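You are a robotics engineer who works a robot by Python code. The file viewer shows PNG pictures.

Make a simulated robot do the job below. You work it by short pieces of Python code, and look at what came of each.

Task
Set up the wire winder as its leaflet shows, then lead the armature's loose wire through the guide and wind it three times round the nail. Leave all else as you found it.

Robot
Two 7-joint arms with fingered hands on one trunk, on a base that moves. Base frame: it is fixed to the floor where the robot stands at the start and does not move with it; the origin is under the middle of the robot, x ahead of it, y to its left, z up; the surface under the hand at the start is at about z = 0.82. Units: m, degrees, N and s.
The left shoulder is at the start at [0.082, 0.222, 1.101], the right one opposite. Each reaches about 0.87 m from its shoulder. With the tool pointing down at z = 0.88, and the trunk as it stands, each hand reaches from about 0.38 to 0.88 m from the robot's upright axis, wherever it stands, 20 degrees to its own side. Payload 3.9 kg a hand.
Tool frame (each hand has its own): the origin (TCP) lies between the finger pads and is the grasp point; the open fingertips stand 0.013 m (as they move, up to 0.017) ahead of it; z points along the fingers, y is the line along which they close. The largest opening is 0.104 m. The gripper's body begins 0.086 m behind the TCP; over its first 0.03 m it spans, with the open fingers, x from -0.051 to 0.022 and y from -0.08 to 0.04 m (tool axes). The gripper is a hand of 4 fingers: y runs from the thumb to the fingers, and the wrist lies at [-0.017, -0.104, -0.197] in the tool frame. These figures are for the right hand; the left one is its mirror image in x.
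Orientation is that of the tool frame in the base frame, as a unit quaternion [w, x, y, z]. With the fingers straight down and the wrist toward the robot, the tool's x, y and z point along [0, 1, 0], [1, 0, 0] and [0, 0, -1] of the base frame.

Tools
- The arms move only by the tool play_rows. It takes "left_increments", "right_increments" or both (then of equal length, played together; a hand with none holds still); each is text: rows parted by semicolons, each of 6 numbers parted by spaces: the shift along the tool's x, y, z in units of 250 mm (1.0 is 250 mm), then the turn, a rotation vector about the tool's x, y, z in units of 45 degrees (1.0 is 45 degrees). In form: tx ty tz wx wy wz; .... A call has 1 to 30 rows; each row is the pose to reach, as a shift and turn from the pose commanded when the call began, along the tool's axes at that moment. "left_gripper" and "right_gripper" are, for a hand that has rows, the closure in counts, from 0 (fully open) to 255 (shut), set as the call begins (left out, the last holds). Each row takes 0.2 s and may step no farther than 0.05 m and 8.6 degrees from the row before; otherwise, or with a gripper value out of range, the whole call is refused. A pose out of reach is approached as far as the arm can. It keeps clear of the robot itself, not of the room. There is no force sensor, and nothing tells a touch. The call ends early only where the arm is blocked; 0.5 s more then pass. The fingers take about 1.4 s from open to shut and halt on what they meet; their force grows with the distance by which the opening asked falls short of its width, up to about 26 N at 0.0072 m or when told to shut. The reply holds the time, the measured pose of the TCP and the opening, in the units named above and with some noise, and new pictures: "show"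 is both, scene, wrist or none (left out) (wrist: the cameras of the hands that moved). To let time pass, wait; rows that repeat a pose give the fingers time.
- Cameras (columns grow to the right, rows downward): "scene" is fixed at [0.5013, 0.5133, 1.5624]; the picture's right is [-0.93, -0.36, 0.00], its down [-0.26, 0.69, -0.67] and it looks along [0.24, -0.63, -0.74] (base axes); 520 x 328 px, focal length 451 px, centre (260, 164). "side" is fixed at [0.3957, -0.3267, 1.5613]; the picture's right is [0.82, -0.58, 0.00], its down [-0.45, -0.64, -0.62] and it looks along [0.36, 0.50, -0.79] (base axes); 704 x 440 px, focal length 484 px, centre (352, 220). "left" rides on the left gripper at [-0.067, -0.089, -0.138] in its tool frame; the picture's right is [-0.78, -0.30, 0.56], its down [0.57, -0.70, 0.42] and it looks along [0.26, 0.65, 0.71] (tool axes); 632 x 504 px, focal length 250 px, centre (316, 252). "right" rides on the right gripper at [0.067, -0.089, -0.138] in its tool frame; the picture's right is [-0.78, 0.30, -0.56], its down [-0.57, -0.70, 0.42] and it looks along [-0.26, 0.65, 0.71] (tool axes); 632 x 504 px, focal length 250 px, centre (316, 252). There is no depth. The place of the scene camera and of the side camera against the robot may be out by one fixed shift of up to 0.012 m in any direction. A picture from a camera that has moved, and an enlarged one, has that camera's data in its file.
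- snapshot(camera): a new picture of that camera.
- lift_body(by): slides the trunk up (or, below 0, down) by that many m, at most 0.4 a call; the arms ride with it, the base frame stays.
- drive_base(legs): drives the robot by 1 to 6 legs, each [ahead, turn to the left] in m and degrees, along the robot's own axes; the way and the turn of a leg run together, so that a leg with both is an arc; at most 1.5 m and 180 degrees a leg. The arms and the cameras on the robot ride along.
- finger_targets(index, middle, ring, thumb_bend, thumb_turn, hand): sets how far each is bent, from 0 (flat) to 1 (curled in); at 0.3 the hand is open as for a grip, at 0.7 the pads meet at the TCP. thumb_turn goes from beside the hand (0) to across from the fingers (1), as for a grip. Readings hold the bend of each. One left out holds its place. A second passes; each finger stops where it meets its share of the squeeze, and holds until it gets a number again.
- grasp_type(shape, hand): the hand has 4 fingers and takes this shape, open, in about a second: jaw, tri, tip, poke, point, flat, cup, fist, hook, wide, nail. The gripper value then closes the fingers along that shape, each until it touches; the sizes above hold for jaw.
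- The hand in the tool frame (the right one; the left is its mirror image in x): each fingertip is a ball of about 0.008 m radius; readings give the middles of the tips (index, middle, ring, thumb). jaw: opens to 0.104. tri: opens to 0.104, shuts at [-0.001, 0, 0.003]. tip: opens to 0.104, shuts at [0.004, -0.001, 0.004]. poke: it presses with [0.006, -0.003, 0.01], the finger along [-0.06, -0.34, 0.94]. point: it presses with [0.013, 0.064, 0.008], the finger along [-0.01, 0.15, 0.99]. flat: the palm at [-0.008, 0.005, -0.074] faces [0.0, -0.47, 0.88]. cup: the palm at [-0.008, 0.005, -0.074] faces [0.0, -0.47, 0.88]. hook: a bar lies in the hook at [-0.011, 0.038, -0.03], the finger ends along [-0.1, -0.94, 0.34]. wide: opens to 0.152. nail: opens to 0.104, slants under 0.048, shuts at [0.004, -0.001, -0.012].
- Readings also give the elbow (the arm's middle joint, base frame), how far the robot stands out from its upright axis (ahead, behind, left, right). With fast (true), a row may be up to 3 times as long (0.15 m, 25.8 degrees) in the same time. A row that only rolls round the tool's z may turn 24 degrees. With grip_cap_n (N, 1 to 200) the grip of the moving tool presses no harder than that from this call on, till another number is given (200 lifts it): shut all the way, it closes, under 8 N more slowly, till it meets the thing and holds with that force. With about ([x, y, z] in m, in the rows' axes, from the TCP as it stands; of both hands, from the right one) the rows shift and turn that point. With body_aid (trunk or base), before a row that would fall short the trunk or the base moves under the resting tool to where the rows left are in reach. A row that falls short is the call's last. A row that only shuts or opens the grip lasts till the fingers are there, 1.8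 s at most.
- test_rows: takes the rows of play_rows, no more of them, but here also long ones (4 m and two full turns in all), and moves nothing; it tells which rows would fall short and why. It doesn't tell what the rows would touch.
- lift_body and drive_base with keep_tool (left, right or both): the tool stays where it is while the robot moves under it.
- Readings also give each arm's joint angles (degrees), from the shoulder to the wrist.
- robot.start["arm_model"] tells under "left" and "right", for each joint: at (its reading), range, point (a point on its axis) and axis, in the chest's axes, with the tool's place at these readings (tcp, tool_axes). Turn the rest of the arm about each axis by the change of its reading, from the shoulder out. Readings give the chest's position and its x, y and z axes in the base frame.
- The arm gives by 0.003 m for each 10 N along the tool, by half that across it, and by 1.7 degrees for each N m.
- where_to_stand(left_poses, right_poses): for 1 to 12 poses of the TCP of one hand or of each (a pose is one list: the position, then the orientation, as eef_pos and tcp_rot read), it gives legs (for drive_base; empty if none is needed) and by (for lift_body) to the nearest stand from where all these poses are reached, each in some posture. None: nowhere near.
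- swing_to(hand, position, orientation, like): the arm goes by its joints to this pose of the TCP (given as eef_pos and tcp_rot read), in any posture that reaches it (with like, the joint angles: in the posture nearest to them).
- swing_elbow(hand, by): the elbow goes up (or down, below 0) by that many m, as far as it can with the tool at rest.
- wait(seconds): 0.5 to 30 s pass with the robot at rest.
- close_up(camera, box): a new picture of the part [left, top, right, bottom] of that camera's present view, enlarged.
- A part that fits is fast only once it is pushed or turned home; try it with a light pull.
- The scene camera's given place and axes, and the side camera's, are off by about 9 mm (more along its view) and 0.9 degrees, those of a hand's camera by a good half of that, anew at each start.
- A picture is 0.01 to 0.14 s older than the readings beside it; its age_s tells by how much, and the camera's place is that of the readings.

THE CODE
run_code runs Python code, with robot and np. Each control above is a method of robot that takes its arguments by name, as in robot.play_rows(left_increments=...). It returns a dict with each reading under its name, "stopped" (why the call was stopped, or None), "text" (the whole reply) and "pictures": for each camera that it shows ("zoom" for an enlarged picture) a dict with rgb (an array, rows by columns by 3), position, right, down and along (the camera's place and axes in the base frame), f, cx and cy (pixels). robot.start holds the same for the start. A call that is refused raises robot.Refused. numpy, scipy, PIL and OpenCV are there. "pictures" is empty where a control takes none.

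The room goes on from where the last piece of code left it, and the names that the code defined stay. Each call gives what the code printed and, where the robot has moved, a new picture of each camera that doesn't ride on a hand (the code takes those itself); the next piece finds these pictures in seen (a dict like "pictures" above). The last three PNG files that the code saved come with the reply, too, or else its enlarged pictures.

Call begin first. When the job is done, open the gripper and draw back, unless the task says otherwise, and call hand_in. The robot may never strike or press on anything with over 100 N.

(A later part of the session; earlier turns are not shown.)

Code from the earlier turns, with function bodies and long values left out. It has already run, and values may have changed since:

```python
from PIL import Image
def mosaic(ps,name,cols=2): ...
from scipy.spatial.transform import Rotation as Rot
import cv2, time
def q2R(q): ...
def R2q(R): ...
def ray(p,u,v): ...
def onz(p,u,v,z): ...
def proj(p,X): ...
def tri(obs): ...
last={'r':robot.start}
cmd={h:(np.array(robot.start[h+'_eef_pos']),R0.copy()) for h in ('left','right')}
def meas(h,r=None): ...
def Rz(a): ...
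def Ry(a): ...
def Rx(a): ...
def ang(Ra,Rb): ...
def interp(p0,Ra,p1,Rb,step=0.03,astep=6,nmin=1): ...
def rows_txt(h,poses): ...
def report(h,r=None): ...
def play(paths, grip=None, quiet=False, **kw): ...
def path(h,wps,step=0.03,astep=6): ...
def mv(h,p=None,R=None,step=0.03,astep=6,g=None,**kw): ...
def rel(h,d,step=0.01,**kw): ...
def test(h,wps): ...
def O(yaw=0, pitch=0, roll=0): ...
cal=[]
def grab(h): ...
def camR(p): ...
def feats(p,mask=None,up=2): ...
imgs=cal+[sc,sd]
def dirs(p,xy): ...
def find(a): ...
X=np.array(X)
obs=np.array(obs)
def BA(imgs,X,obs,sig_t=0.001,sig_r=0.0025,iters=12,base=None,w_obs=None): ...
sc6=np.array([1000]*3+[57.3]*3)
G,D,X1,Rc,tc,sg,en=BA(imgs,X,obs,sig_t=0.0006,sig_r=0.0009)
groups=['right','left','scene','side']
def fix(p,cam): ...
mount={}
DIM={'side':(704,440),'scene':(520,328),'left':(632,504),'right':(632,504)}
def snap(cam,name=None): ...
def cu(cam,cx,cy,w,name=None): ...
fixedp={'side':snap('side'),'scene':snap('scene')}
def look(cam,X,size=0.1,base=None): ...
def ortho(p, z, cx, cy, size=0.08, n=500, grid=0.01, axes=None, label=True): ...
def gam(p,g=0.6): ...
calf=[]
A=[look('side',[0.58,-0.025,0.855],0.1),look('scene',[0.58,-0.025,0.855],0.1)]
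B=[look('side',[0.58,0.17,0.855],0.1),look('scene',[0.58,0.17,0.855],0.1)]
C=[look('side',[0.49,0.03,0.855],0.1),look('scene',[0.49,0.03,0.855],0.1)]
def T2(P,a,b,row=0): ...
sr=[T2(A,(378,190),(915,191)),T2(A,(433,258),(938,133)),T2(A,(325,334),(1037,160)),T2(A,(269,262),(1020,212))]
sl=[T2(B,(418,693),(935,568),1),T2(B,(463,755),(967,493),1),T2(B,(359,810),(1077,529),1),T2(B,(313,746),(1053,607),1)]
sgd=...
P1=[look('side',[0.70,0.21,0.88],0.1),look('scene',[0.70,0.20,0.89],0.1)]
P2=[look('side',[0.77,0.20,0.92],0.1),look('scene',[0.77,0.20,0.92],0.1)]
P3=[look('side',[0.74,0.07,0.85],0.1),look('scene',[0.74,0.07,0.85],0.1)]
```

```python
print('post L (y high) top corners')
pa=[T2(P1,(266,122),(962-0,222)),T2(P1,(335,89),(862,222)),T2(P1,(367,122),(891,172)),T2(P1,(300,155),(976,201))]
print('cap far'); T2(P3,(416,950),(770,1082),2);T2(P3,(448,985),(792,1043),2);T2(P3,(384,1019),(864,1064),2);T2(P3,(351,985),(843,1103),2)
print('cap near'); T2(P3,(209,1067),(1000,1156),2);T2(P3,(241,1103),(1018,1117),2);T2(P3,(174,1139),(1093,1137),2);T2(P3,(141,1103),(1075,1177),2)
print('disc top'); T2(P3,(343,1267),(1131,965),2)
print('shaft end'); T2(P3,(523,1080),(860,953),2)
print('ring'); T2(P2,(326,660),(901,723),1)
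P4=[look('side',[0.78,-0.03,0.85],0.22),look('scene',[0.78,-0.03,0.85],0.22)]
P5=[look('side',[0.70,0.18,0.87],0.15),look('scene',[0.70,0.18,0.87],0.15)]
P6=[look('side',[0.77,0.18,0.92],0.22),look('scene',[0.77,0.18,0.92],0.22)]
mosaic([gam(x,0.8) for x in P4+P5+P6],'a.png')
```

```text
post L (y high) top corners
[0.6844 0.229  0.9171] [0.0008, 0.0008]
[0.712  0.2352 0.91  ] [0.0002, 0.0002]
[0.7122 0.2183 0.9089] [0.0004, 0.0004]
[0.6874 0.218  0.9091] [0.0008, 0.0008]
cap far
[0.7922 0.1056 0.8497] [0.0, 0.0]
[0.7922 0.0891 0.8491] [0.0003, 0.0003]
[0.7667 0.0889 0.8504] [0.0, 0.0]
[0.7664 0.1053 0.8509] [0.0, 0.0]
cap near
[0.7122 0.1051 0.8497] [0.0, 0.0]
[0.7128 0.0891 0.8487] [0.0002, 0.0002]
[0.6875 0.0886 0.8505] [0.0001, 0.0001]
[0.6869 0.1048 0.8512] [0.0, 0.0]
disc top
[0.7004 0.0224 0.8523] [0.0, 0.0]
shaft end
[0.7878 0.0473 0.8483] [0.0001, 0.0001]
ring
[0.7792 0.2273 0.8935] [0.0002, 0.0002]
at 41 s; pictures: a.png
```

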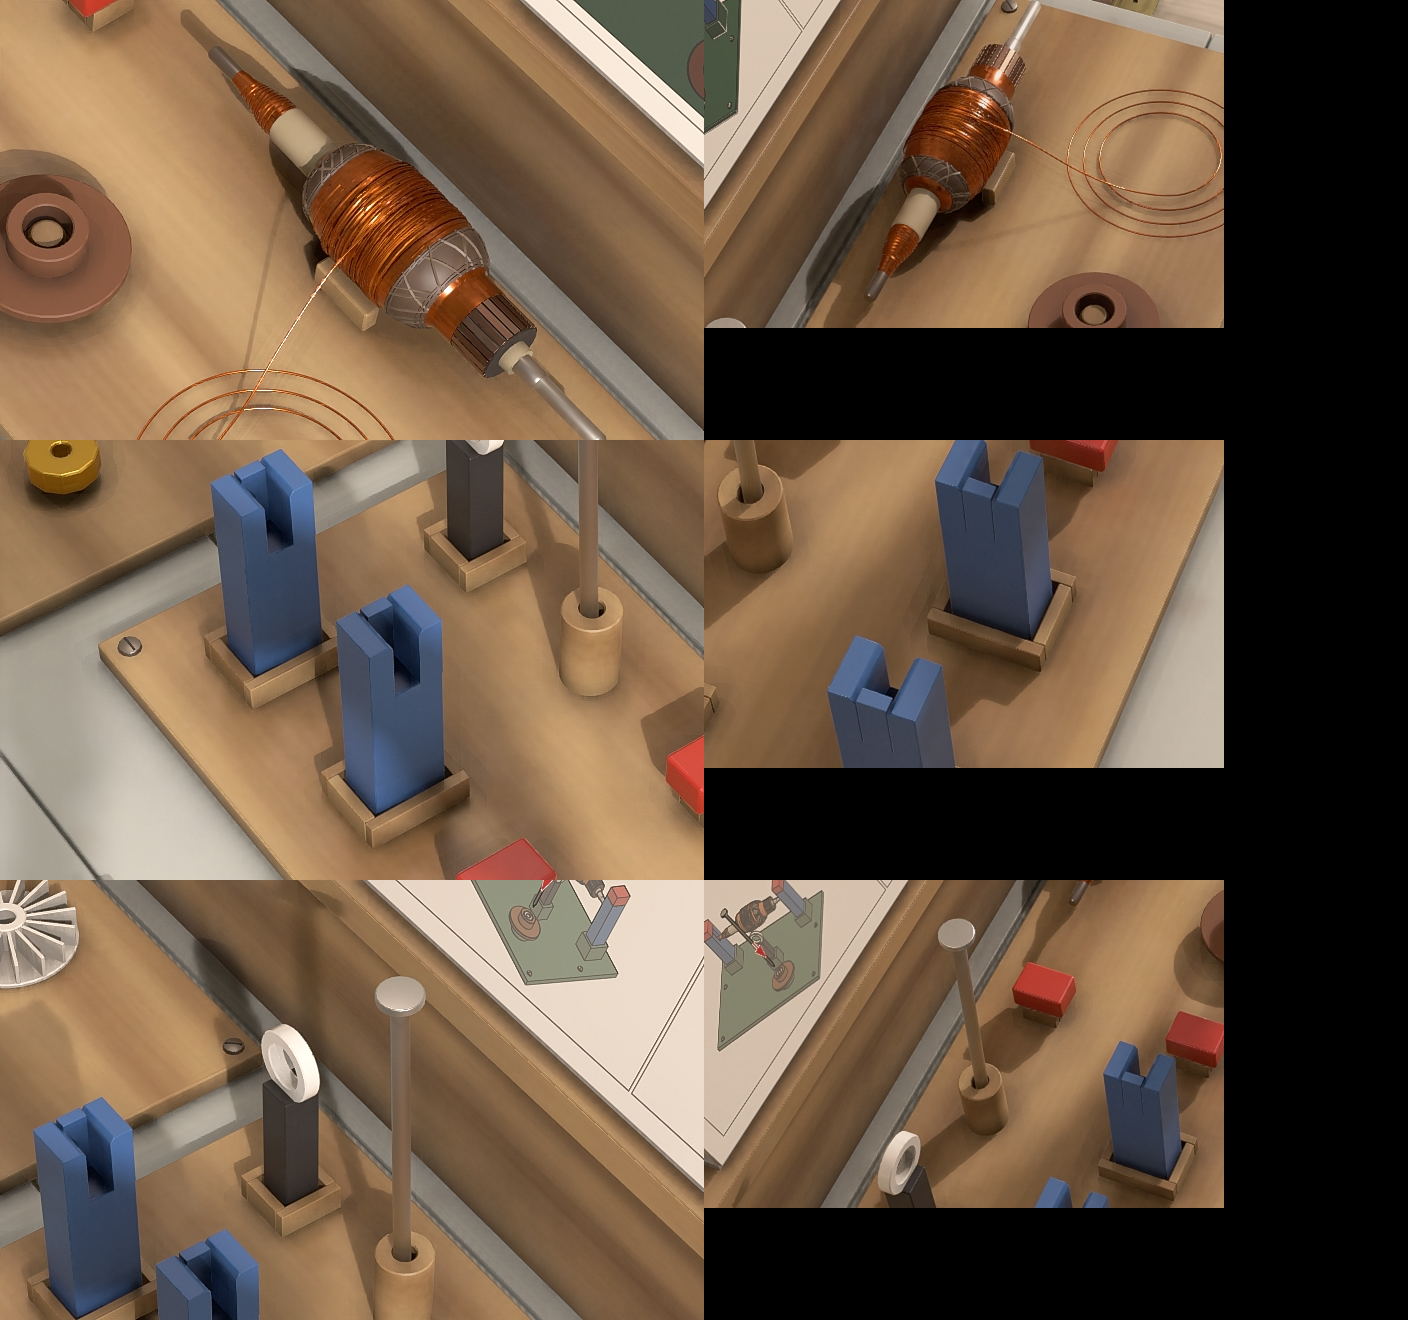

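```python
print('post A'); pa=[T2(P5,(211,483),(916,722),1),T2(P5,(281,449),(828,688),1),T2(P5,(312,482),(857,635),1),T2(P5,(243,516),(943,662),1)]; print(np.mean(pa,0))
print('post B'); pb=[T2(P5,(336,620),(1019,507),1),T2(P5,(409,585),(935,478),1),T2(P5,(372,658),(1044,456),1)]; print((pb[1]+pb[2])/2)
print('slot bottom'); print([onz(P5[0],395,697-440,z) for z in (0.88,0.885,0.89)])
print('holder corner'); T2(P5,(469,772),(0+968,548),1) if False else None
print('nail head'); T2(P6,(400,994),(956,933),2); print('nail holder'); T2(P6,(404,1252),(980,1082),2)
print('shaft'); T2(P4,(214,52),(871,295)); T2(P4,(515,356),(1011,52))
print('wire root'); T2(P4,(362,232),(978,121))
sd=fixedp['side']; sc=fixedp['scene']
print('board bottom corners',tri([(sd,523,265),(sc,225,103)]),tri([(sd,357,118),(sc,118,265)]))
print('board top',tri([(sd,658,92),(sc,150,-1)]))
P7=[look('side',[0.70,-0.06,0.83],0.22),look('scene',[0.70,-0.06,0.83],0.22)]
mosaic([gam(x,0.8) for x in P7]+[ortho(P7[0],0.8265,0.71,-0.06,0.16,n=600),ortho(P7[1],0.8265,0.71,-0.06,0.16,n=600)],'a.png')
```

```text
post A
[0.6865 0.2358 0.9088] [0.0002, 0.0002]
[0.7121 0.2355 0.9094] [0.0001, 0.0001]
[0.7121 0.2182 0.909 ] [0.0001, 0.0001]
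[0.6868 0.2176 0.9096] [0.0002, 0.0002]
[0.6994 0.2268 0.9092]
post B
[0.6868 0.166  0.9094] [0.0001, 0.0001]
[0.7127 0.1656 0.909 ] [0.0001, 0.0001]
[0.6871 0.1477 0.909 ] [0.0004, 0.0004]
[0.6999 0.1567 0.909 ]
slot bottom
[array([0.6979, 0.1526, 0.88  ]), array([0.6957, 0.149 , 0.885 ]), array([0.6934, 0.1453, 0.89  ])]
holder corner
nail head
[0.7745 0.163  0.975 ] [0.0001, 0.0001]
nail holder
[0.7795 0.1629 0.8589] [0.0001, 0.0001]
shaft
[0.7875 0.0467 0.849 ] [0.0001, 0.0001]
[ 0.7864 -0.0962  0.8518] [0.0003, 0.0003]
wire root
[ 0.775  -0.0412  0.8647] [0.0031, 0.0031]
board bottom corners (array([ 0.8356, -0.1518,  0.9308]), [0.0036, 0.0036]) (array([0.8324, 0.2705, 0.9309]), [0.0004, 0.0004])
board top (array([ 0.9771, -0.1424,  1.1643]), [0.0187, 0.0187])
at 41 s; pictures: a.png
```

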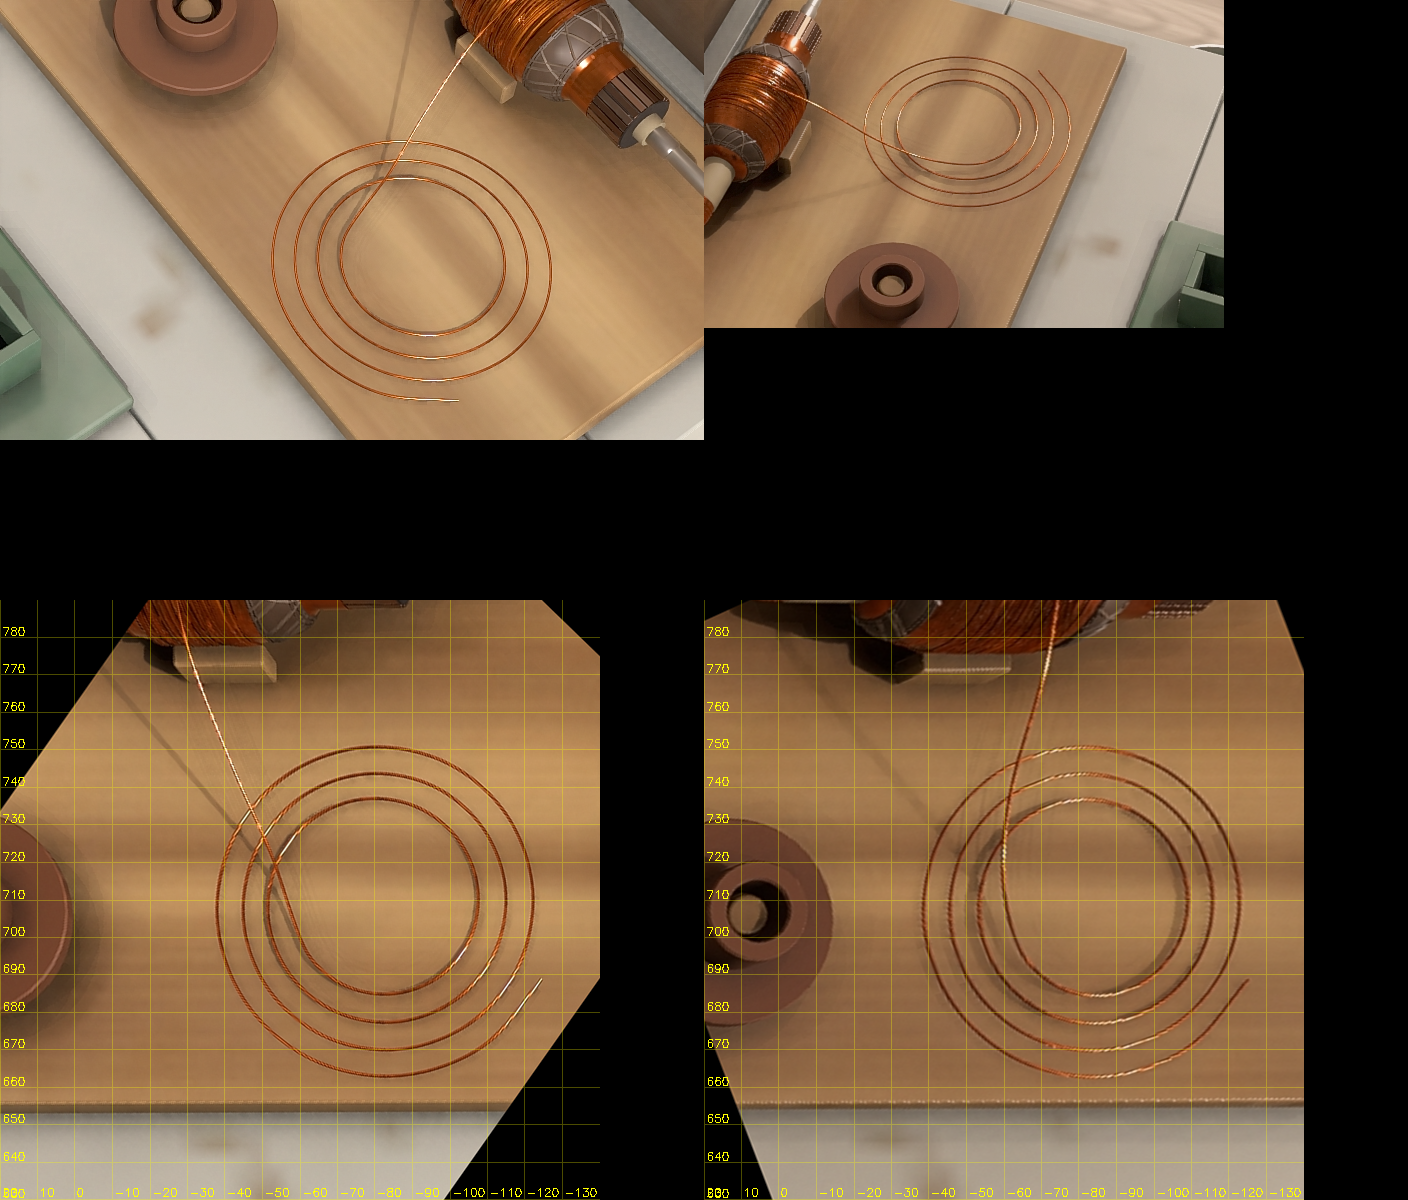

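```python
def grip(h,g,n=1,**kw):
    return play({h:[cmd[h]]*n},grip={h:g},quiet=True,**kw)
def shape(h,s):
    r=robot.grasp_type(shape=s,hand=h); last['r']=r; return r
tipdata={}
mv('right',[0.52,-0.10,1.05],O(0))
views=[]
for s in ('tri','tip'):
    shape('right',s)
    for g in (0,80,130,170,210,255):
        r=grip('right',g)
        tipdata[s,g]=(r['right_grip_width'],np.array(r['right_fingertips']))
        print(s,g,r['right_grip_width'],r['right_fingertips'],r['right_bend'])
        if g in (170,255): views+= [cu('right',330,300,260),look('scene',[0.52,-0.10,1.09],0.25)]
mosaic(views,'a.png',4)
```

```text
right pos [ 0.5198 -0.1     1.0493] err mm [-0.2  0.  -0.7] aerr 0.11 w 0.1037 t 42.7 stop None
tri 0 0.1038 [[0.0127, 0.0585, 0.0028], [-0.011, 0.0599, 0.0047], [-0.0303, -0.0074, -0.0541], [0.0005, -0.0597, 0.001]] [0.3, 0.3, 0.95, 0.3, 0.98]
tri 80 0.0698 [[0.0105, 0.0436, 0.0029], [-0.0111, 0.0431, 0.0039], [-0.0303, -0.0074, -0.0541], [0.0001, -0.0444, 0.0034]] [0.42, 0.43, 0.95, 0.43, 0.99]
tri 130 0.0497 [[0.0106, 0.0336, 0.0041], [-0.0113, 0.0325, 0.0036], [-0.0303, -0.0074, -0.0541], [-0.0003, -0.0335, 0.0029]] [0.51, 0.51, 0.95, 0.5, 1.0]
tri 170 0.0326 [[0.0095, 0.0238, 0.0037], [-0.0111, 0.0243, 0.0033], [-0.0303, -0.0074, -0.0541], [-0.0007, -0.0231, 0.0022]] [0.58, 0.58, 0.95, 0.57, 1.0]
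tri 210 0.0167 [[0.0077, 0.0169, 0.0038], [-0.0109, 0.0162, 0.0038], [-0.0303, -0.0074, -0.0541], [0.0003, -0.017, 0.0027]] [0.63, 0.64, 0.95, 0.64, 1.0]
tri 255 0.0 [[0.0078, 0.0049, 0.0036], [-0.0118, 0.0042, 0.0034], [-0.03, -0.0068, -0.0547], [-0.0003, -0.0038, 0.0031]] [0.7, 0.71, 0.96, 0.7, 1.0]
tip 0 0.0918 [[0.0124, 0.0581, 0.0033], [-0.0113, -0.0029, -0.0452], [-0.0304, -0.0072, -0.054], [0.0003, -0.0604, 0.0015]] [0.32, 0.93, 0.95, 0.35, 0.98]
tip 80 0.0723 [[0.0106, 0.0419, 0.0041], [-0.0105, -0.0037, -0.0462], [-0.0304, -0.0072, -0.054], [0.0, -0.0449, 0.0031]] [0.43, 0.93, 0.95, 0.42, 0.99]
tip 130 0.0491 [[0.0105, 0.0317, 0.0042], [-0.0111, -0.0039, -0.0459], [-0.0304, -0.0072, -0.054], [0.0002, -0.0336, 0.0033]] [0.51, 0.93, 0.95, 0.51, 1.0]
tip 170 0.0334 [[0.0088, 0.0243, 0.0041], [-0.0111, -0.0031, -0.0464], [-0.0304, -0.0072, -0.054], [-0.0002, -0.0251, 0.003]] [0.58, 0.93, 0.95, 0.58, 1.0]
tip 210 0.0185 [[0.0084, 0.0148, 0.0047], [-0.0112, -0.0039, -0.0453], [-0.0304, -0.0072, -0.054], [-0.0003, -0.0179, 0.0016]] [0.65, 0.93, 0.95, 0.63, 1.0]
tip 255 0.0 [[0.0074, 0.0034, 0.0028], [-0.012, -0.0029, -0.0484], [-0.0305, -0.0068, -0.0564], [-0.0023, -0.004, 0.0017]] [0.71, 0.94, 0.96, 0.7, 1.0]
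at 59 s; pictures: scene, side
```

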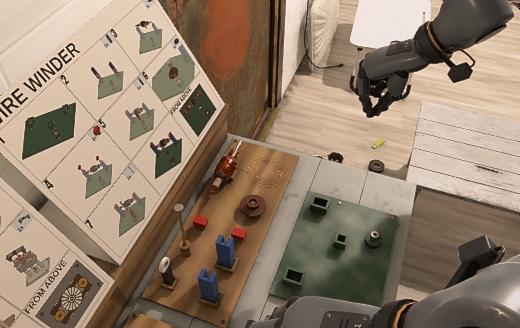

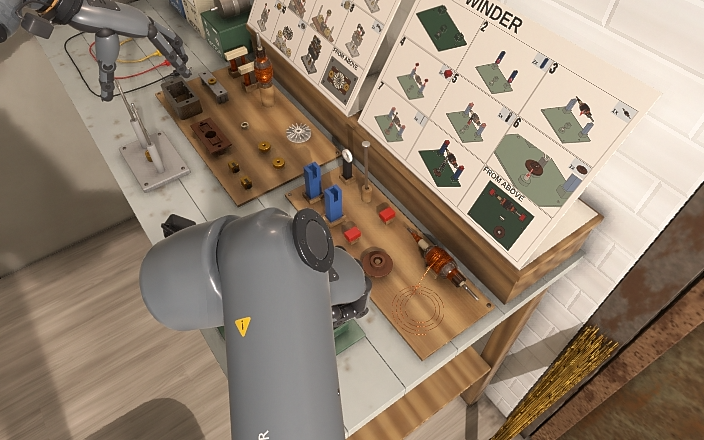

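View /workdir/runs/start0/a.png

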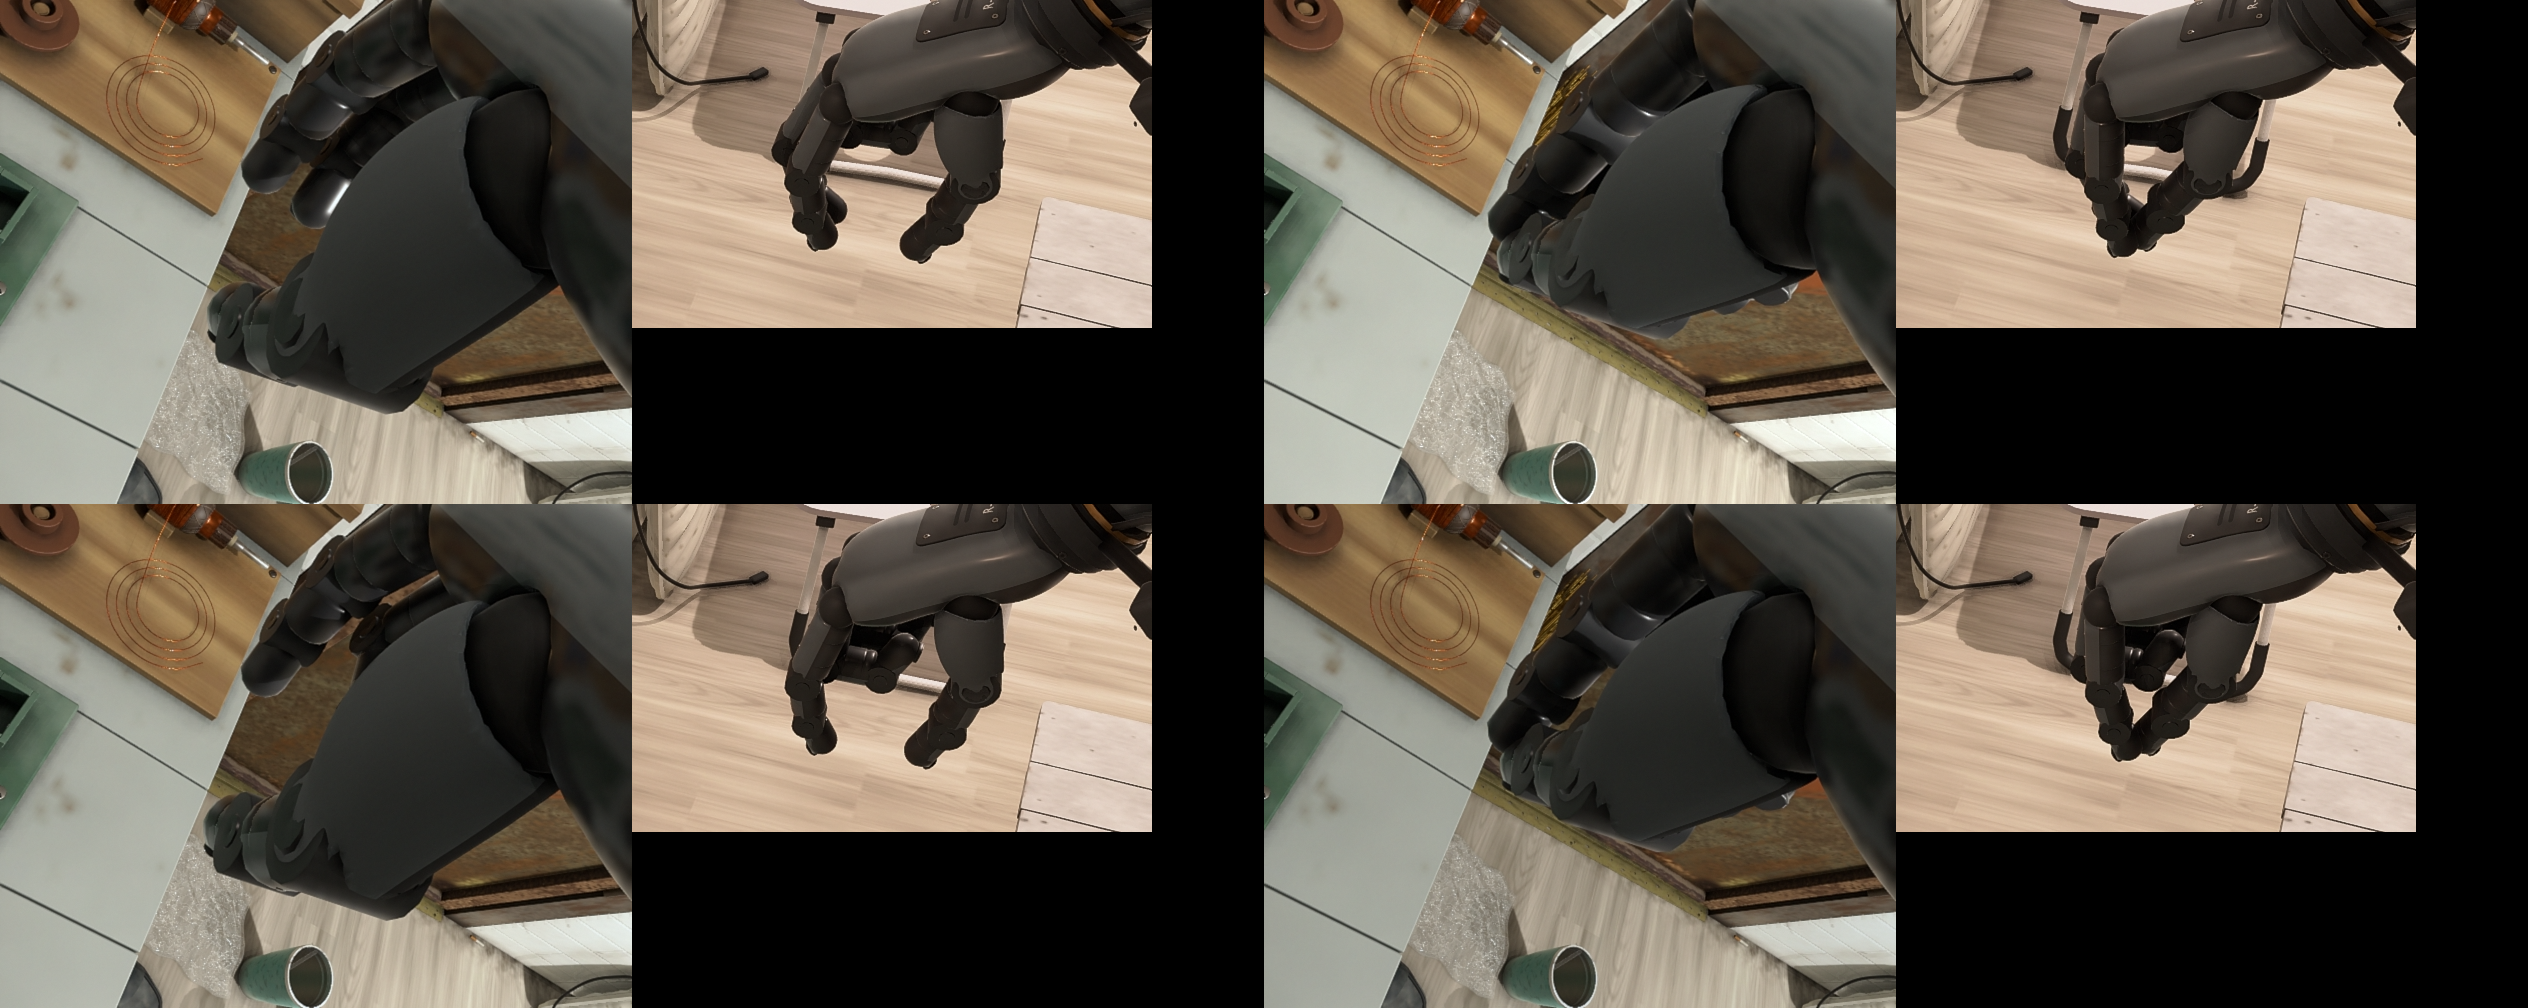

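```python
AM=robot.start['arm_model']
def rodr(a,t):
    K=np.array([[0,-a[2],a[1]],[a[2],0,-a[0]],[-a[1],a[0],0]]); return np.eye(3)+np.sin(t)*K+(1-np.cos(t))*K@K
for h in AM:
    m=AM[h]; m['A']=np.array(m['axis'])/np.linalg.norm(m['axis'],axis=1,keepdims=True); m['P']=np.array(m['point']); m['lim']=np.array(m['range'])
    U,_,Vt=np.linalg.svd(np.array(m['tool_axes']).T); m['Rt']=U@Vt
def fk(h,q,cz=None):
    m=AM[h]; cz=last['r']['chest position'][2] if cz is None else cz
    R=np.eye(3); t=np.array([0,0,cz],float); As=[];Ps=[]
    for i in range(7):
        As.append(R@m['A'][i]); Ps.append(R@m['P'][i]+t)
        Ri=rodr(m['A'][i],np.radians(q[i]-m['at'][i])); t=t+R@(m['P'][i]-Ri@m['P'][i]); R=R@Ri
    return R@np.array(m['tcp'])+t,R@m['Rt'],np.array(As),np.array(Ps)
def ik(h,p,R,q0,cz=None,it=60,center=0.15):
    m=AM[h]; q=np.array(q0,float); lo,hi=m['lim'].T
    for k in range(it):
        pp,RR,As,Ps=fk(h,q,cz)
        e=np.r_[np.array(p)-pp,0.3*Rot.from_matrix(R@RR.T).as_rotvec()]
        J=np.vstack([np.cross(As,pp-Ps).T,0.3*As.T])
        Jp=J.T@np.linalg.inv(J@J.T+1e-4*np.eye(6))
        g=np.exp(-(q-lo)/15)-np.exp(-(hi-q)/15)
        dq=Jp@e+(np.eye(7)-Jp@J)@g*center*(k<it-8)
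        dq*=min(1,0.4/np.abs(dq).max())
        q=np.clip(q+np.degrees(dq),lo,hi)
    return q,np.linalg.norm(e),np.minimum(q-lo,hi-q).min()
rng=np.random.default_rng(0)
def iks(h,p,R,cz=None,n=8):
    out=[]
    for s in ([40,80,-15,110,75,-85,40],[40,80,-15,110,-100,85,-140],[40,80,-15,110,-100,85,140],[40,80,-15,110,75,-85,-60],[40,80,-15,110,-20,60,0],[40,80,-15,110,20,-60,130],[60,40,-15,80,140,-60,0],[60,40,-15,80,-140,60,60])[:n]:
        q,e,mg=ik(h,p,R,s,cz,it=40)
        if e<0.002 and not any(np.abs(q-o[0]).max()<25 for o in out): out.append((q,mg))
    return sorted(out,key=lambda o:-o[1])
print(fk('right',last['r']['right_joint angles'])[0],last['r']['right_eef_pos'])
t0=time.time()
for h in ('right','left'):
  for nm,p in (('postB',[0.70,0.157,0.90]),('sockR',[0.576,-0.03,0.90])):
    for yaw in (-180,-135,-90,-45,0,45,90,135):
        s=iks(h,p,O(yaw))
        print(h,nm,yaw,[(np.round(q).astype(int).tolist(),int(mg)) for q,mg in s[:2]])
print(time.time()-t0)
```

```text
[ 0.5195 -0.1001  1.0508] [0.5201, -0.0997, 1.0492]
right postB -180 []
right postB -135 []
right postB -90 []
right postB -45 []
right postB 0 [([90, 4, -74, 50, 53, -71, 69], 27), ([94, 2, -64, 27, -124, 67, -133], 24)]
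right postB 45 [([85, 10, -64, 52, 71, -57, 13], 33), ([108, 8, -134, 35, -11, 38, 155], 13)]
right postB 90 []
right postB 135 []
right sockR -180 [([97, 19, -86, 45, 131, -112, -132], 2), ([96, 16, -111, 24, -37, 115, 24], 0)]
right sockR -135 [([105, 13, -118, 33, -52, 114, -15], 0), ([103, 16, -97, 55, 121, -114, -170], 0)]
right sockR -90 [([114, 24, -108, 82, 109, -98, 160], 12), ([107, 24, -103, 59, -83, 105, -41], 10)]
right sockR -45 [([97, 39, -84, 86, -112, 96, -70], 18), ([95, 40, -89, 107, 68, -98, 130], 16)]
right sockR 0 [([76, 51, -62, 100, -124, 80, -115], 35), ([67, 48, -65, 117, 44, -86, 80], 27)]
right sockR 45 [([56, 50, -49, 114, 62, -68, 24], 29), ([40, 19, -10, 96, -138, 92, 167], 5)]
right sockR 90 [([82, 53, -82, 76, -51, 60, 117], 54), ([62, 45, -45, 96, 96, -75, -34], 39)]
right sockR 135 [([79, 35, -58, 69, 118, -96, -83], 18), ([78, 31, -65, 47, -63, 99, 77], 16)]
left postB -180 []
left postB -135 []
left postB -90 [([75, 35, -44, 45, 101, -88, -68], 26), ([83, 35, -89, 20, -37, 84, 86], 17)]
left postB -45 [([76, 59, -70, 84, 95, -51, -6], 59), ([60, 49, -43, 83, 77, -66, -7], 48)]
left postB 0 [([61, 50, -53, 94, 48, -74, 54], 41), ([70, 54, -55, 75, -118, 67, -143], 28)]
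left postB 45 [([84, 44, -70, 66, -125, 88, -96], 26), ([75, 43, -69, 84, 48, -95, 99], 19)]
left postB 90 [([108, 21, -124, 54, 110, -90, 132], 23), ([92, 23, -77, 29, -119, 105, -71], 9)]
left postB 135 []
left sockR -180 []
left sockR -135 [([89, 26, -89, 42, -41, 91, 74], 24), ([82, 26, -58, 62, 116, -95, -81], 20)]
left sockR -90 [([87, 45, -87, 72, -49, 56, 121], 51), ([67, 38, -50, 92, 94, -73, -30], 42)]
left sockR -45 [([62, 43, -55, 109, 59, -68, 30], 34), ([118, 49, -120, 111, 80, -22, 51], 27)]
left sockR 0 [([82, 41, -67, 93, -124, 81, -110], 34), ([74, 39, -70, 110, 45, -87, 85], 27)]
left sockR 45 [([100, 28, -85, 76, -110, 97, -69], 18), ([99, 30, -91, 97, 73, -98, 132], 17)]
left sockR 90 [([114, 12, -107, 69, 112, -101, 158], 13), ([106, 12, -99, 45, -85, 109, -42], 6)]
left sockR 135 []
6.896533250808716
at 59 s; pictures: none, as the robot has not moved
```

```python
def rd():
    last['r']=robot.wait(seconds=0.5); return last['r']
def est(h,p=None):
    p=p or snap(h); t,R=mount[h]; pos,Rn=p['raw']
    Rt=Rn@R.T; pt=pos-Rt@t; pm,Rm=meas(h)
    return 0.6*pt+0.4*pm, Rot.from_matrix([Rt,Rt,Rt,Rm]).mean().as_matrix()
def tips(h,pose=None):
    p,R=pose or meas(h); return p+np.array(last['r'][h+'_fingertips'])@R.T
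def drawbox(p,c,s,R=np.eye(3),col=(0,255,0),im=None):
    im=p['rgb'].copy() if im is None else im
    V=np.array([[a,b,d] for a in(-.5,.5) for b in(-.5,.5) for d in(-.5,.5)])*s@R.T+c
    uv=proj(p,V)-0.5
    for i in range(8):
        for k in (1,2,4):
            if not i&k: cv2.line(im,tuple(np.round(uv[i]*16).astype(int)),tuple(np.round(uv[i|k]*16).astype(int)),col,1,cv2.LINE_AA,4)
    return im
def marks(p,Xs,col=(0,255,0),im=None,r=4):
    im=p['rgb'].copy() if im is None else im
    for u in np.atleast_2d(proj(p,np.array(Xs))-0.5):
        if np.abs(u).max()<5000: cv2.drawMarker(im,(int(round(u[0])),int(round(u[1]))),col,cv2.MARKER_CROSS,2*r+1,1)
    return im
shape('right','tri')
mv('right',[0.52,-0.25,1.08],O(0),g=0)
shape('left','tri')
pA=np.array([0.6994,0.2268,0.9092]); pB=np.array([0.6999,0.1567,0.909])
SL=np.array([0.5751,0.1429,0.8442]); SR=np.array([0.5759,-0.0303,0.8447]); SG=np.array([0.5158,0.0391,0.8444]); BOSS=np.array([0.4588,0.0114,0.8509])
test('left',[([0.58,0.26,1.02],O(-45)),([0.66,0.227,0.98],O(-90)),([0.70,0.227,0.96],O(-90)),([0.70,0.227,0.90],O(-90)),([0.70,0.227,0.95],O(-90)),([0.575,0.143,0.95],O(-90)),([0.575,0.143,0.90],O(-90))])
```

```text
right pos [ 0.5207 -0.2525  1.0812] err mm [ 0.7 -2.5  1.2] aerr 0.11 w 0.1025 t 62.0 stop None
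every row is in reach
left fingertips at the last pose, as now bent (base frame): [[0.563, 0.084, 0.896], [0.586, 0.083, 0.895], [0.605, 0.15, 0.95], [0.575, 0.203, 0.898]]
at 63 s; pictures: scene, side
```

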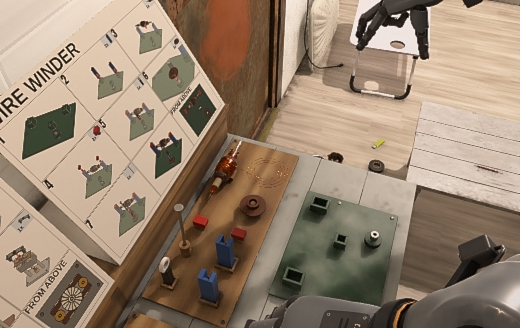

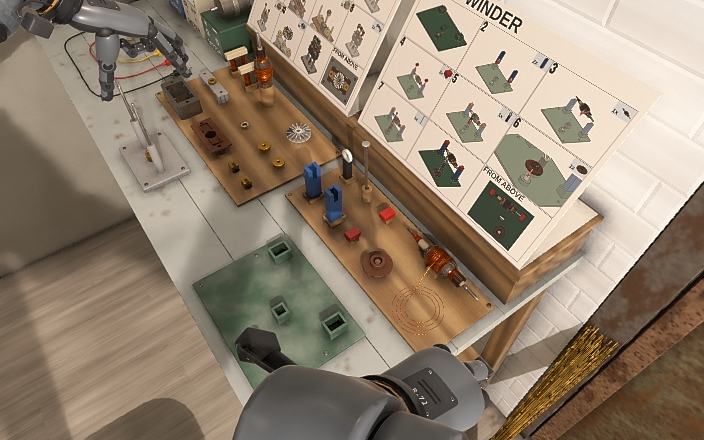

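```python
play({'left':path('left',[([0.56,0.22,1.02],O(-45)),([0.575,0.143,0.92],O(-90))],0.04,8)},grip={'left':150})
b=snap('left'); z=look('left',SL,0.08,b)
print(est('left',b))
mosaic([b,gam(z),ortho(gam(z),0.8442,SL[0],SL[1],0.05,grid=0.005),ortho(gam(B[0]),0.8442,SL[0],SL[1],0.05,grid=0.005),ortho(gam(B[1]),0.8442,SL[0],SL[1],0.05,grid=0.005)],'a.png',3)
```

```text
left pos [0.577  0.1444 0.9188] err mm [ 2.   1.4 -1.2] aerr 0.26 w 0.0431 t 66.0 stop None
(array([0.5769, 0.1441, 0.9185]), array([[ 1.    ,  0.0016, -0.0023],
       [ 0.0016, -1.    ,  0.0019],
       [-0.0022, -0.0019, -1.    ]]))
at 66 s; pictures: scene, side, a.png
```

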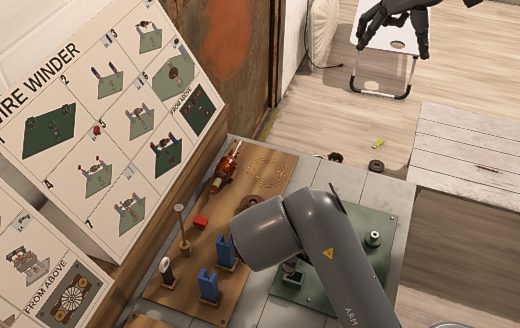

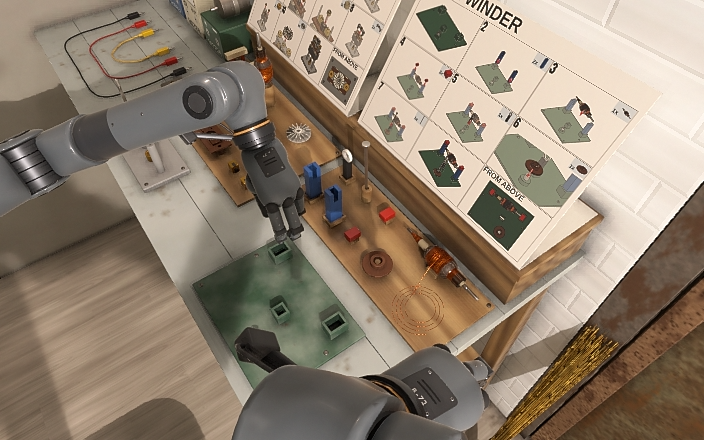

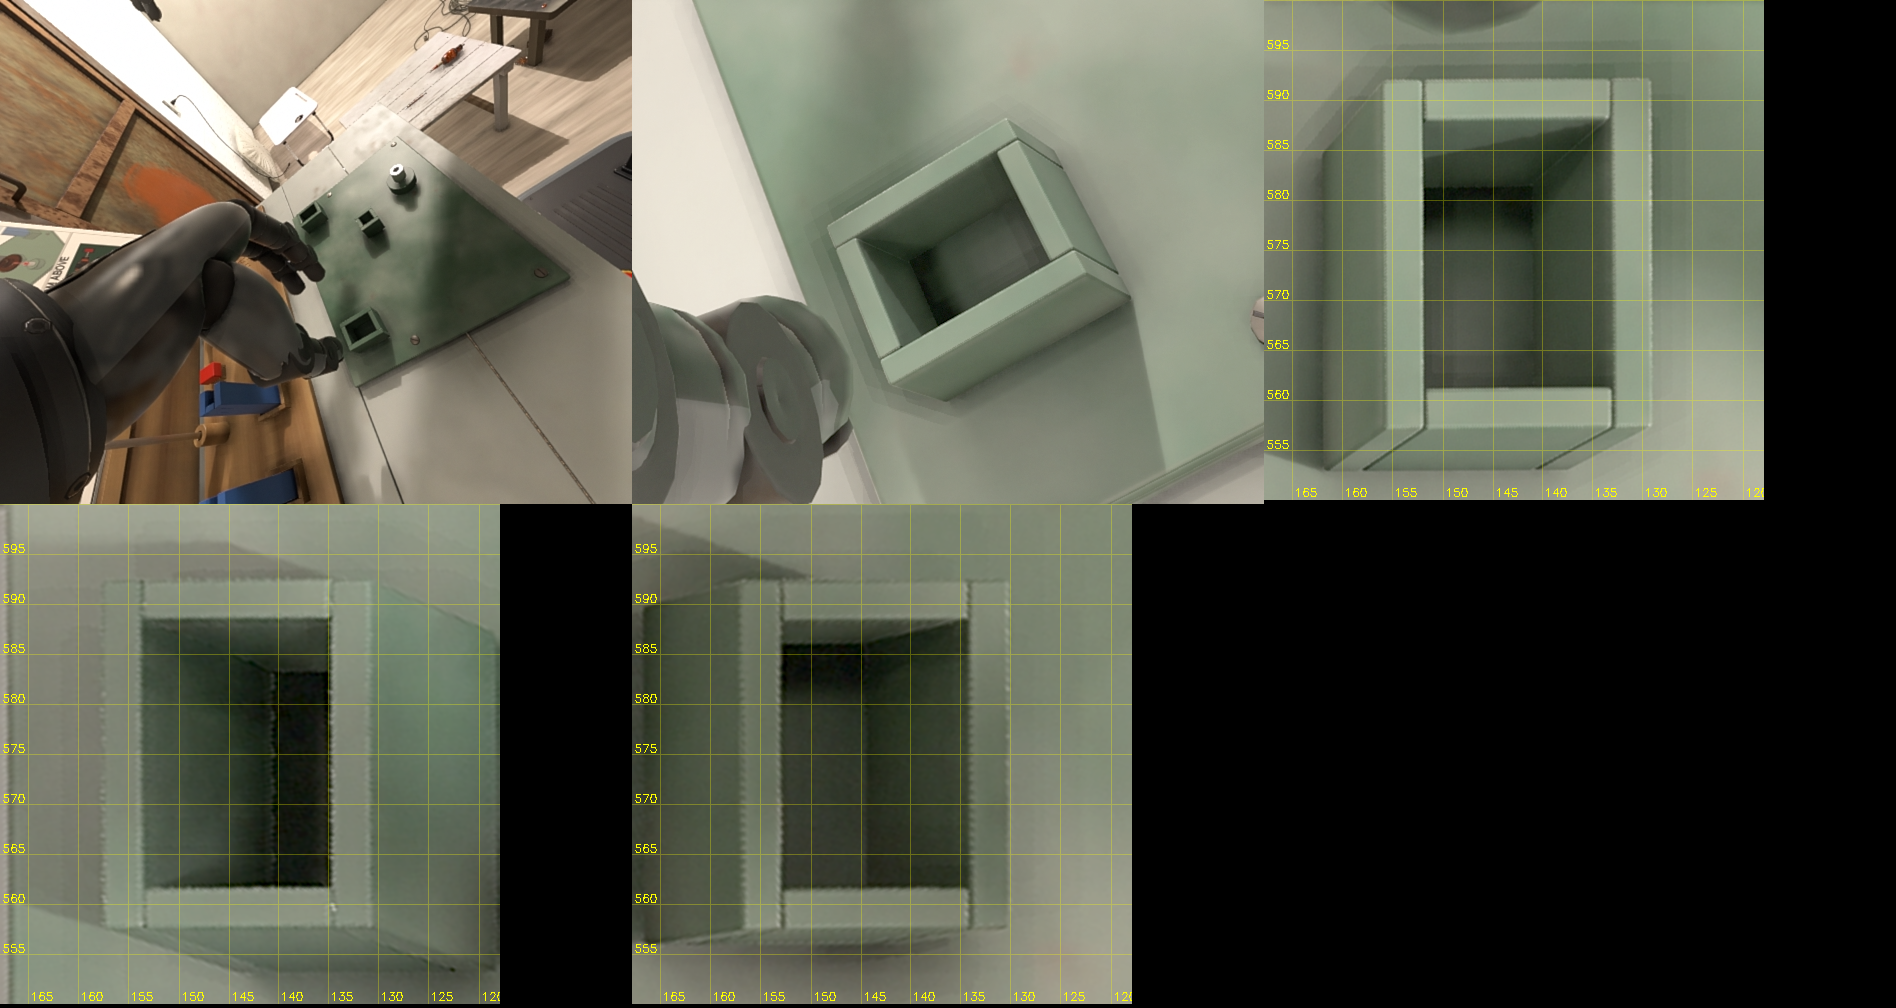

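```python
SL=np.array([0.5750,0.1435,0.845])
def settle(h,p,R=None,tol=0.0007,n=2,verbose=True):
    p=np.array(p,float)
    for k in range(n+1):
        e,Re=est(h); d=p-e
        if np.linalg.norm(d)<tol or k==n: break
        mv(h,cmd[h][0]+d,None,quiet=True)
    if verbose: print('settled',e,'err',np.round(-d*1e3,1),'cmd off',np.round((cmd[h][0]-p)*1e3,1))
    return e,Re
play({'left':path('left',[([0.60,0.17,0.96],None),([0.6986,0.2268,0.96],None),([0.6986,0.2268,0.93],None)],0.03,8)})
settle('left',[0.6986,0.2268,0.93])
b=snap('left'); z=look('left',pA+[0,0,-0.015],0.12,b); s=look('side',pA,0.1)
print(last['r']['left_fingertips'])
mosaic([b,marks(z,tips('left'),im=drawbox(gam(z),pA-[0,0,0.0415],[0.026,0.018,0.083])),marks(s,tips('left'))],'a.png',3)
```

```text
left pos [0.7005 0.2249 0.9275] err mm [ 1.9 -1.9 -2.5] aerr 0.11 w 0.0431 t 68.0 stop None
settled [0.6988 0.2278 0.9303] err [0.2 1.  0.3] cmd off [-1.2  0.7  2.1]
[[-0.0096, 0.0288, 0.0043], [0.0112, 0.0288, 0.0045], [0.0306, -0.0074, -0.0551], [-0.0001, -0.0299, 0.0027]]
at 69 s; pictures: scene, side
```

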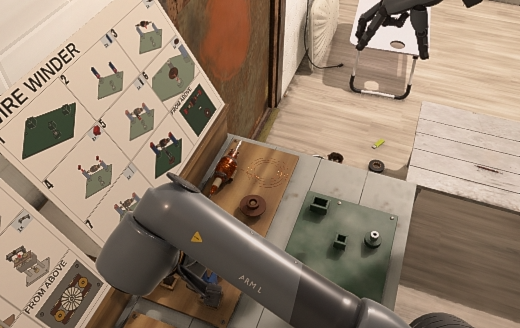

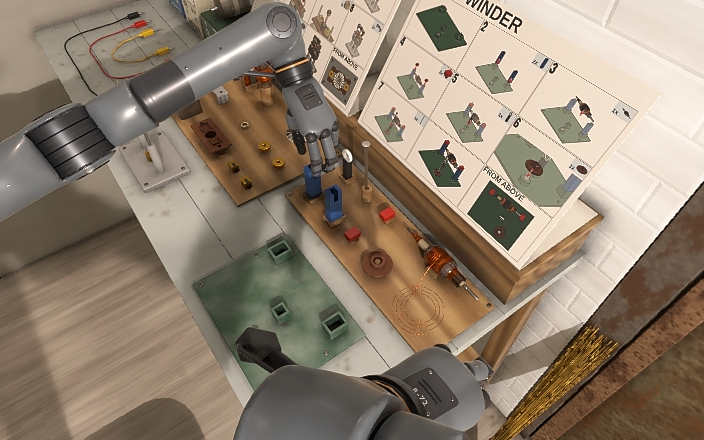

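```python
def mosaic(ps,name='a.png',cols=2):
    ims=[p['rgb'] if isinstance(p,dict) else p for p in ps]
    rows=[ims[i:i+cols] for i in range(0,len(ims),cols)]
    W=max(sum(i.shape[1] for i in r) for r in rows); H=sum(max(i.shape[0] for i in r) for r in rows)
    M=np.zeros((H,W,3),np.uint8); y=0; offs=[]
    for r in rows:
        x=0
        for i in r: M[y:y+i.shape[0],x:x+i.shape[1]]=i; offs.append((x,y)); x+=i.shape[1]
        y+=max(i.shape[0] for i in r)
    if max(W,H)>1990:
        k=1990/max(W,H); M=cv2.resize(M,None,fx=k,fy=k,interpolation=cv2.INTER_AREA); print('mosaic scaled',k)
    Image.fromarray(M).save(name); last['offs']=offs; last['ps']=ps
mosaic([marks(z,tips('left'),im=drawbox(gam(z),pA-[0,0,0.0415],[0.026,0.018,0.083])),marks(s,tips('left'))],'a.png',3)
```

```text
at 69 s; pictures: a.png
```

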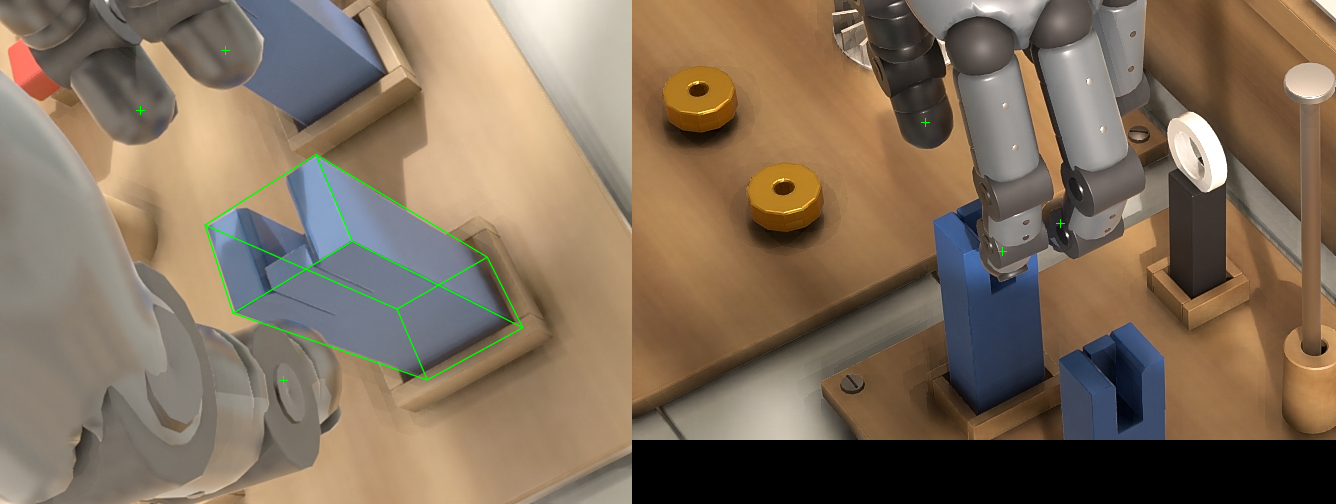

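```python
rel('left',[0,0,-0.0305])
settle('left',[0.6986,0.2268,0.8995])
r=grip('left',255,grip_cap_n=12); print(r['left_grip_width'],r['left_fingertips'])
r=rd(); print(r['left_grip_width'],r['left_fingertips'])
b=snap('left'); z=look('left',pA+[0,0,-0.035],0.14,b); s=look('side',pA-[0,0,0.03],0.1)
mosaic([marks(z,tips('left'),im=drawbox(gam(z),pA-[0,0,0.0415],[0.026,0.018,0.083])),marks(s,tips('left'),im=drawbox(gam(s),pA-[0,0,0.0415],[0.026,0.018,0.083]))],'a.png',3)
```

```text
left pos [0.6961 0.2275 0.9006] err mm [-1.3 -0.  -1. ] aerr 0.16 w 0.0431 t 70.1 stop None
settled [0.6979 0.2267 0.9005] err [-0.7 -0.1  1. ] cmd off [-0.7 -0.   2.5]
0.0136 [[-0.008, 0.0114, 0.004], [0.0106, 0.0123, 0.0031], [0.0303, -0.0071, -0.0551], [0.0, -0.0194, 0.0019]]
0.0115 [[-0.0083, 0.0102, 0.0043], [0.0109, 0.0113, 0.0024], [0.0299, -0.0067, -0.0607], [0.0, -0.0194, 0.0019]]
at 73 s; pictures: scene, side, a.png
```

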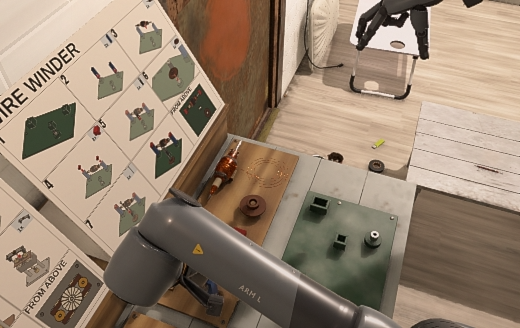

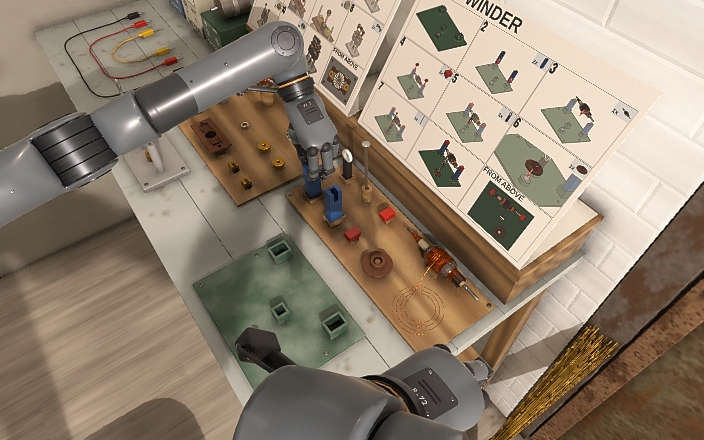

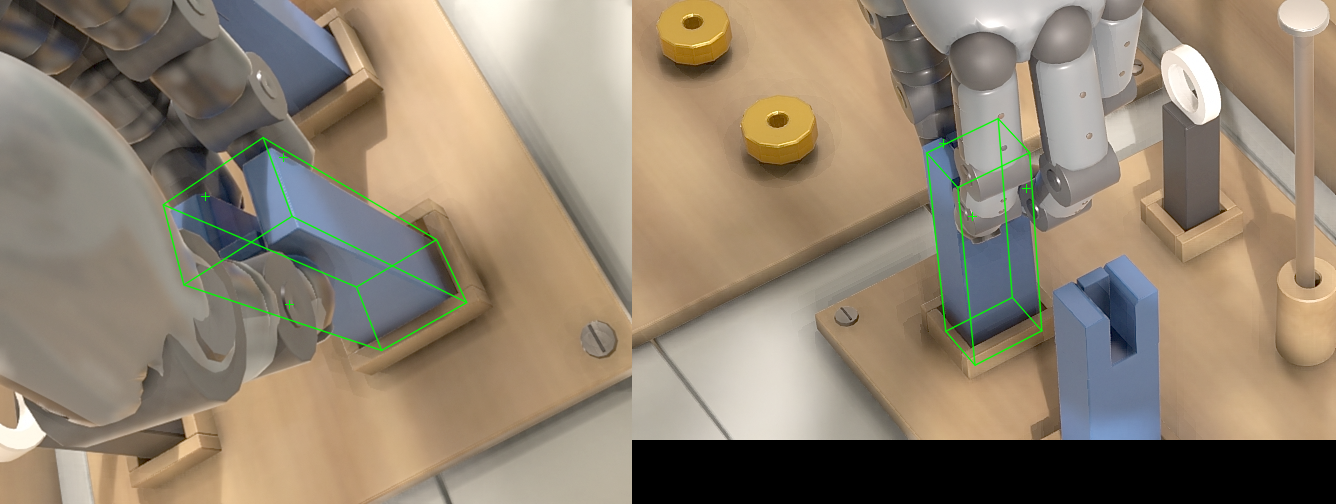

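```python
r=rd(); print(r['left_grip_width'],r['left_fingertips'])
rel('left',[0,-0.004,0]); r=last['r']; print(r['left_grip_width'],r['left_fingertips'])
z0=look('left',pA+[0,0,-0.035],0.14)
rel('left',[0,0,0.04],step=0.006); r=last['r']; print(r['left_grip_width'],r['left_fingertips'])
c=pA+[0,0,0.04]
b=snap('left'); z=look('left',c+[0,0,-0.035],0.14,b); s=look('side',c-[0,0,0.03],0.1)
mosaic([drawbox(gam(z0),pA-[0,0,0.0415],[0.026,0.018,0.083]),marks(z,tips('left'),im=drawbox(gam(z),c-[0,0,0.0415],[0.026,0.018,0.083])),marks(s,tips('left'),im=drawbox(gam(s),c-[0,0,0.0415],[0.026,0.018,0.083]))],'a.png',3)
```

```text
0.0114 [[-0.0083, 0.0102, 0.0043], [0.0109, 0.0113, 0.0024], [0.0296, -0.0058, -0.0644], [0.0, -0.0194, 0.0019]]
left pos [0.6987 0.2229 0.9006] err mm [ 0.8  0.1 -1.4] aerr 0.16 w 0.0113 t 74.5 stop None
0.0113 [[-0.0083, 0.0102, 0.0043], [0.0109, 0.0113, 0.0024], [0.0299, -0.0047, -0.0641], [0.0, -0.0194, 0.0019]]
left pos [0.6996 0.222  0.941 ] err mm [ 1.7 -0.8 -1. ] aerr 0.16 w 0.0114 t 76.2 stop None
0.0114 [[-0.0083, 0.0102, 0.0043], [0.0111, 0.0111, 0.0045], [0.0299, -0.0047, -0.0641], [0.0, -0.0194, 0.0019]]
at 76 s; pictures: scene, side, a.png
```

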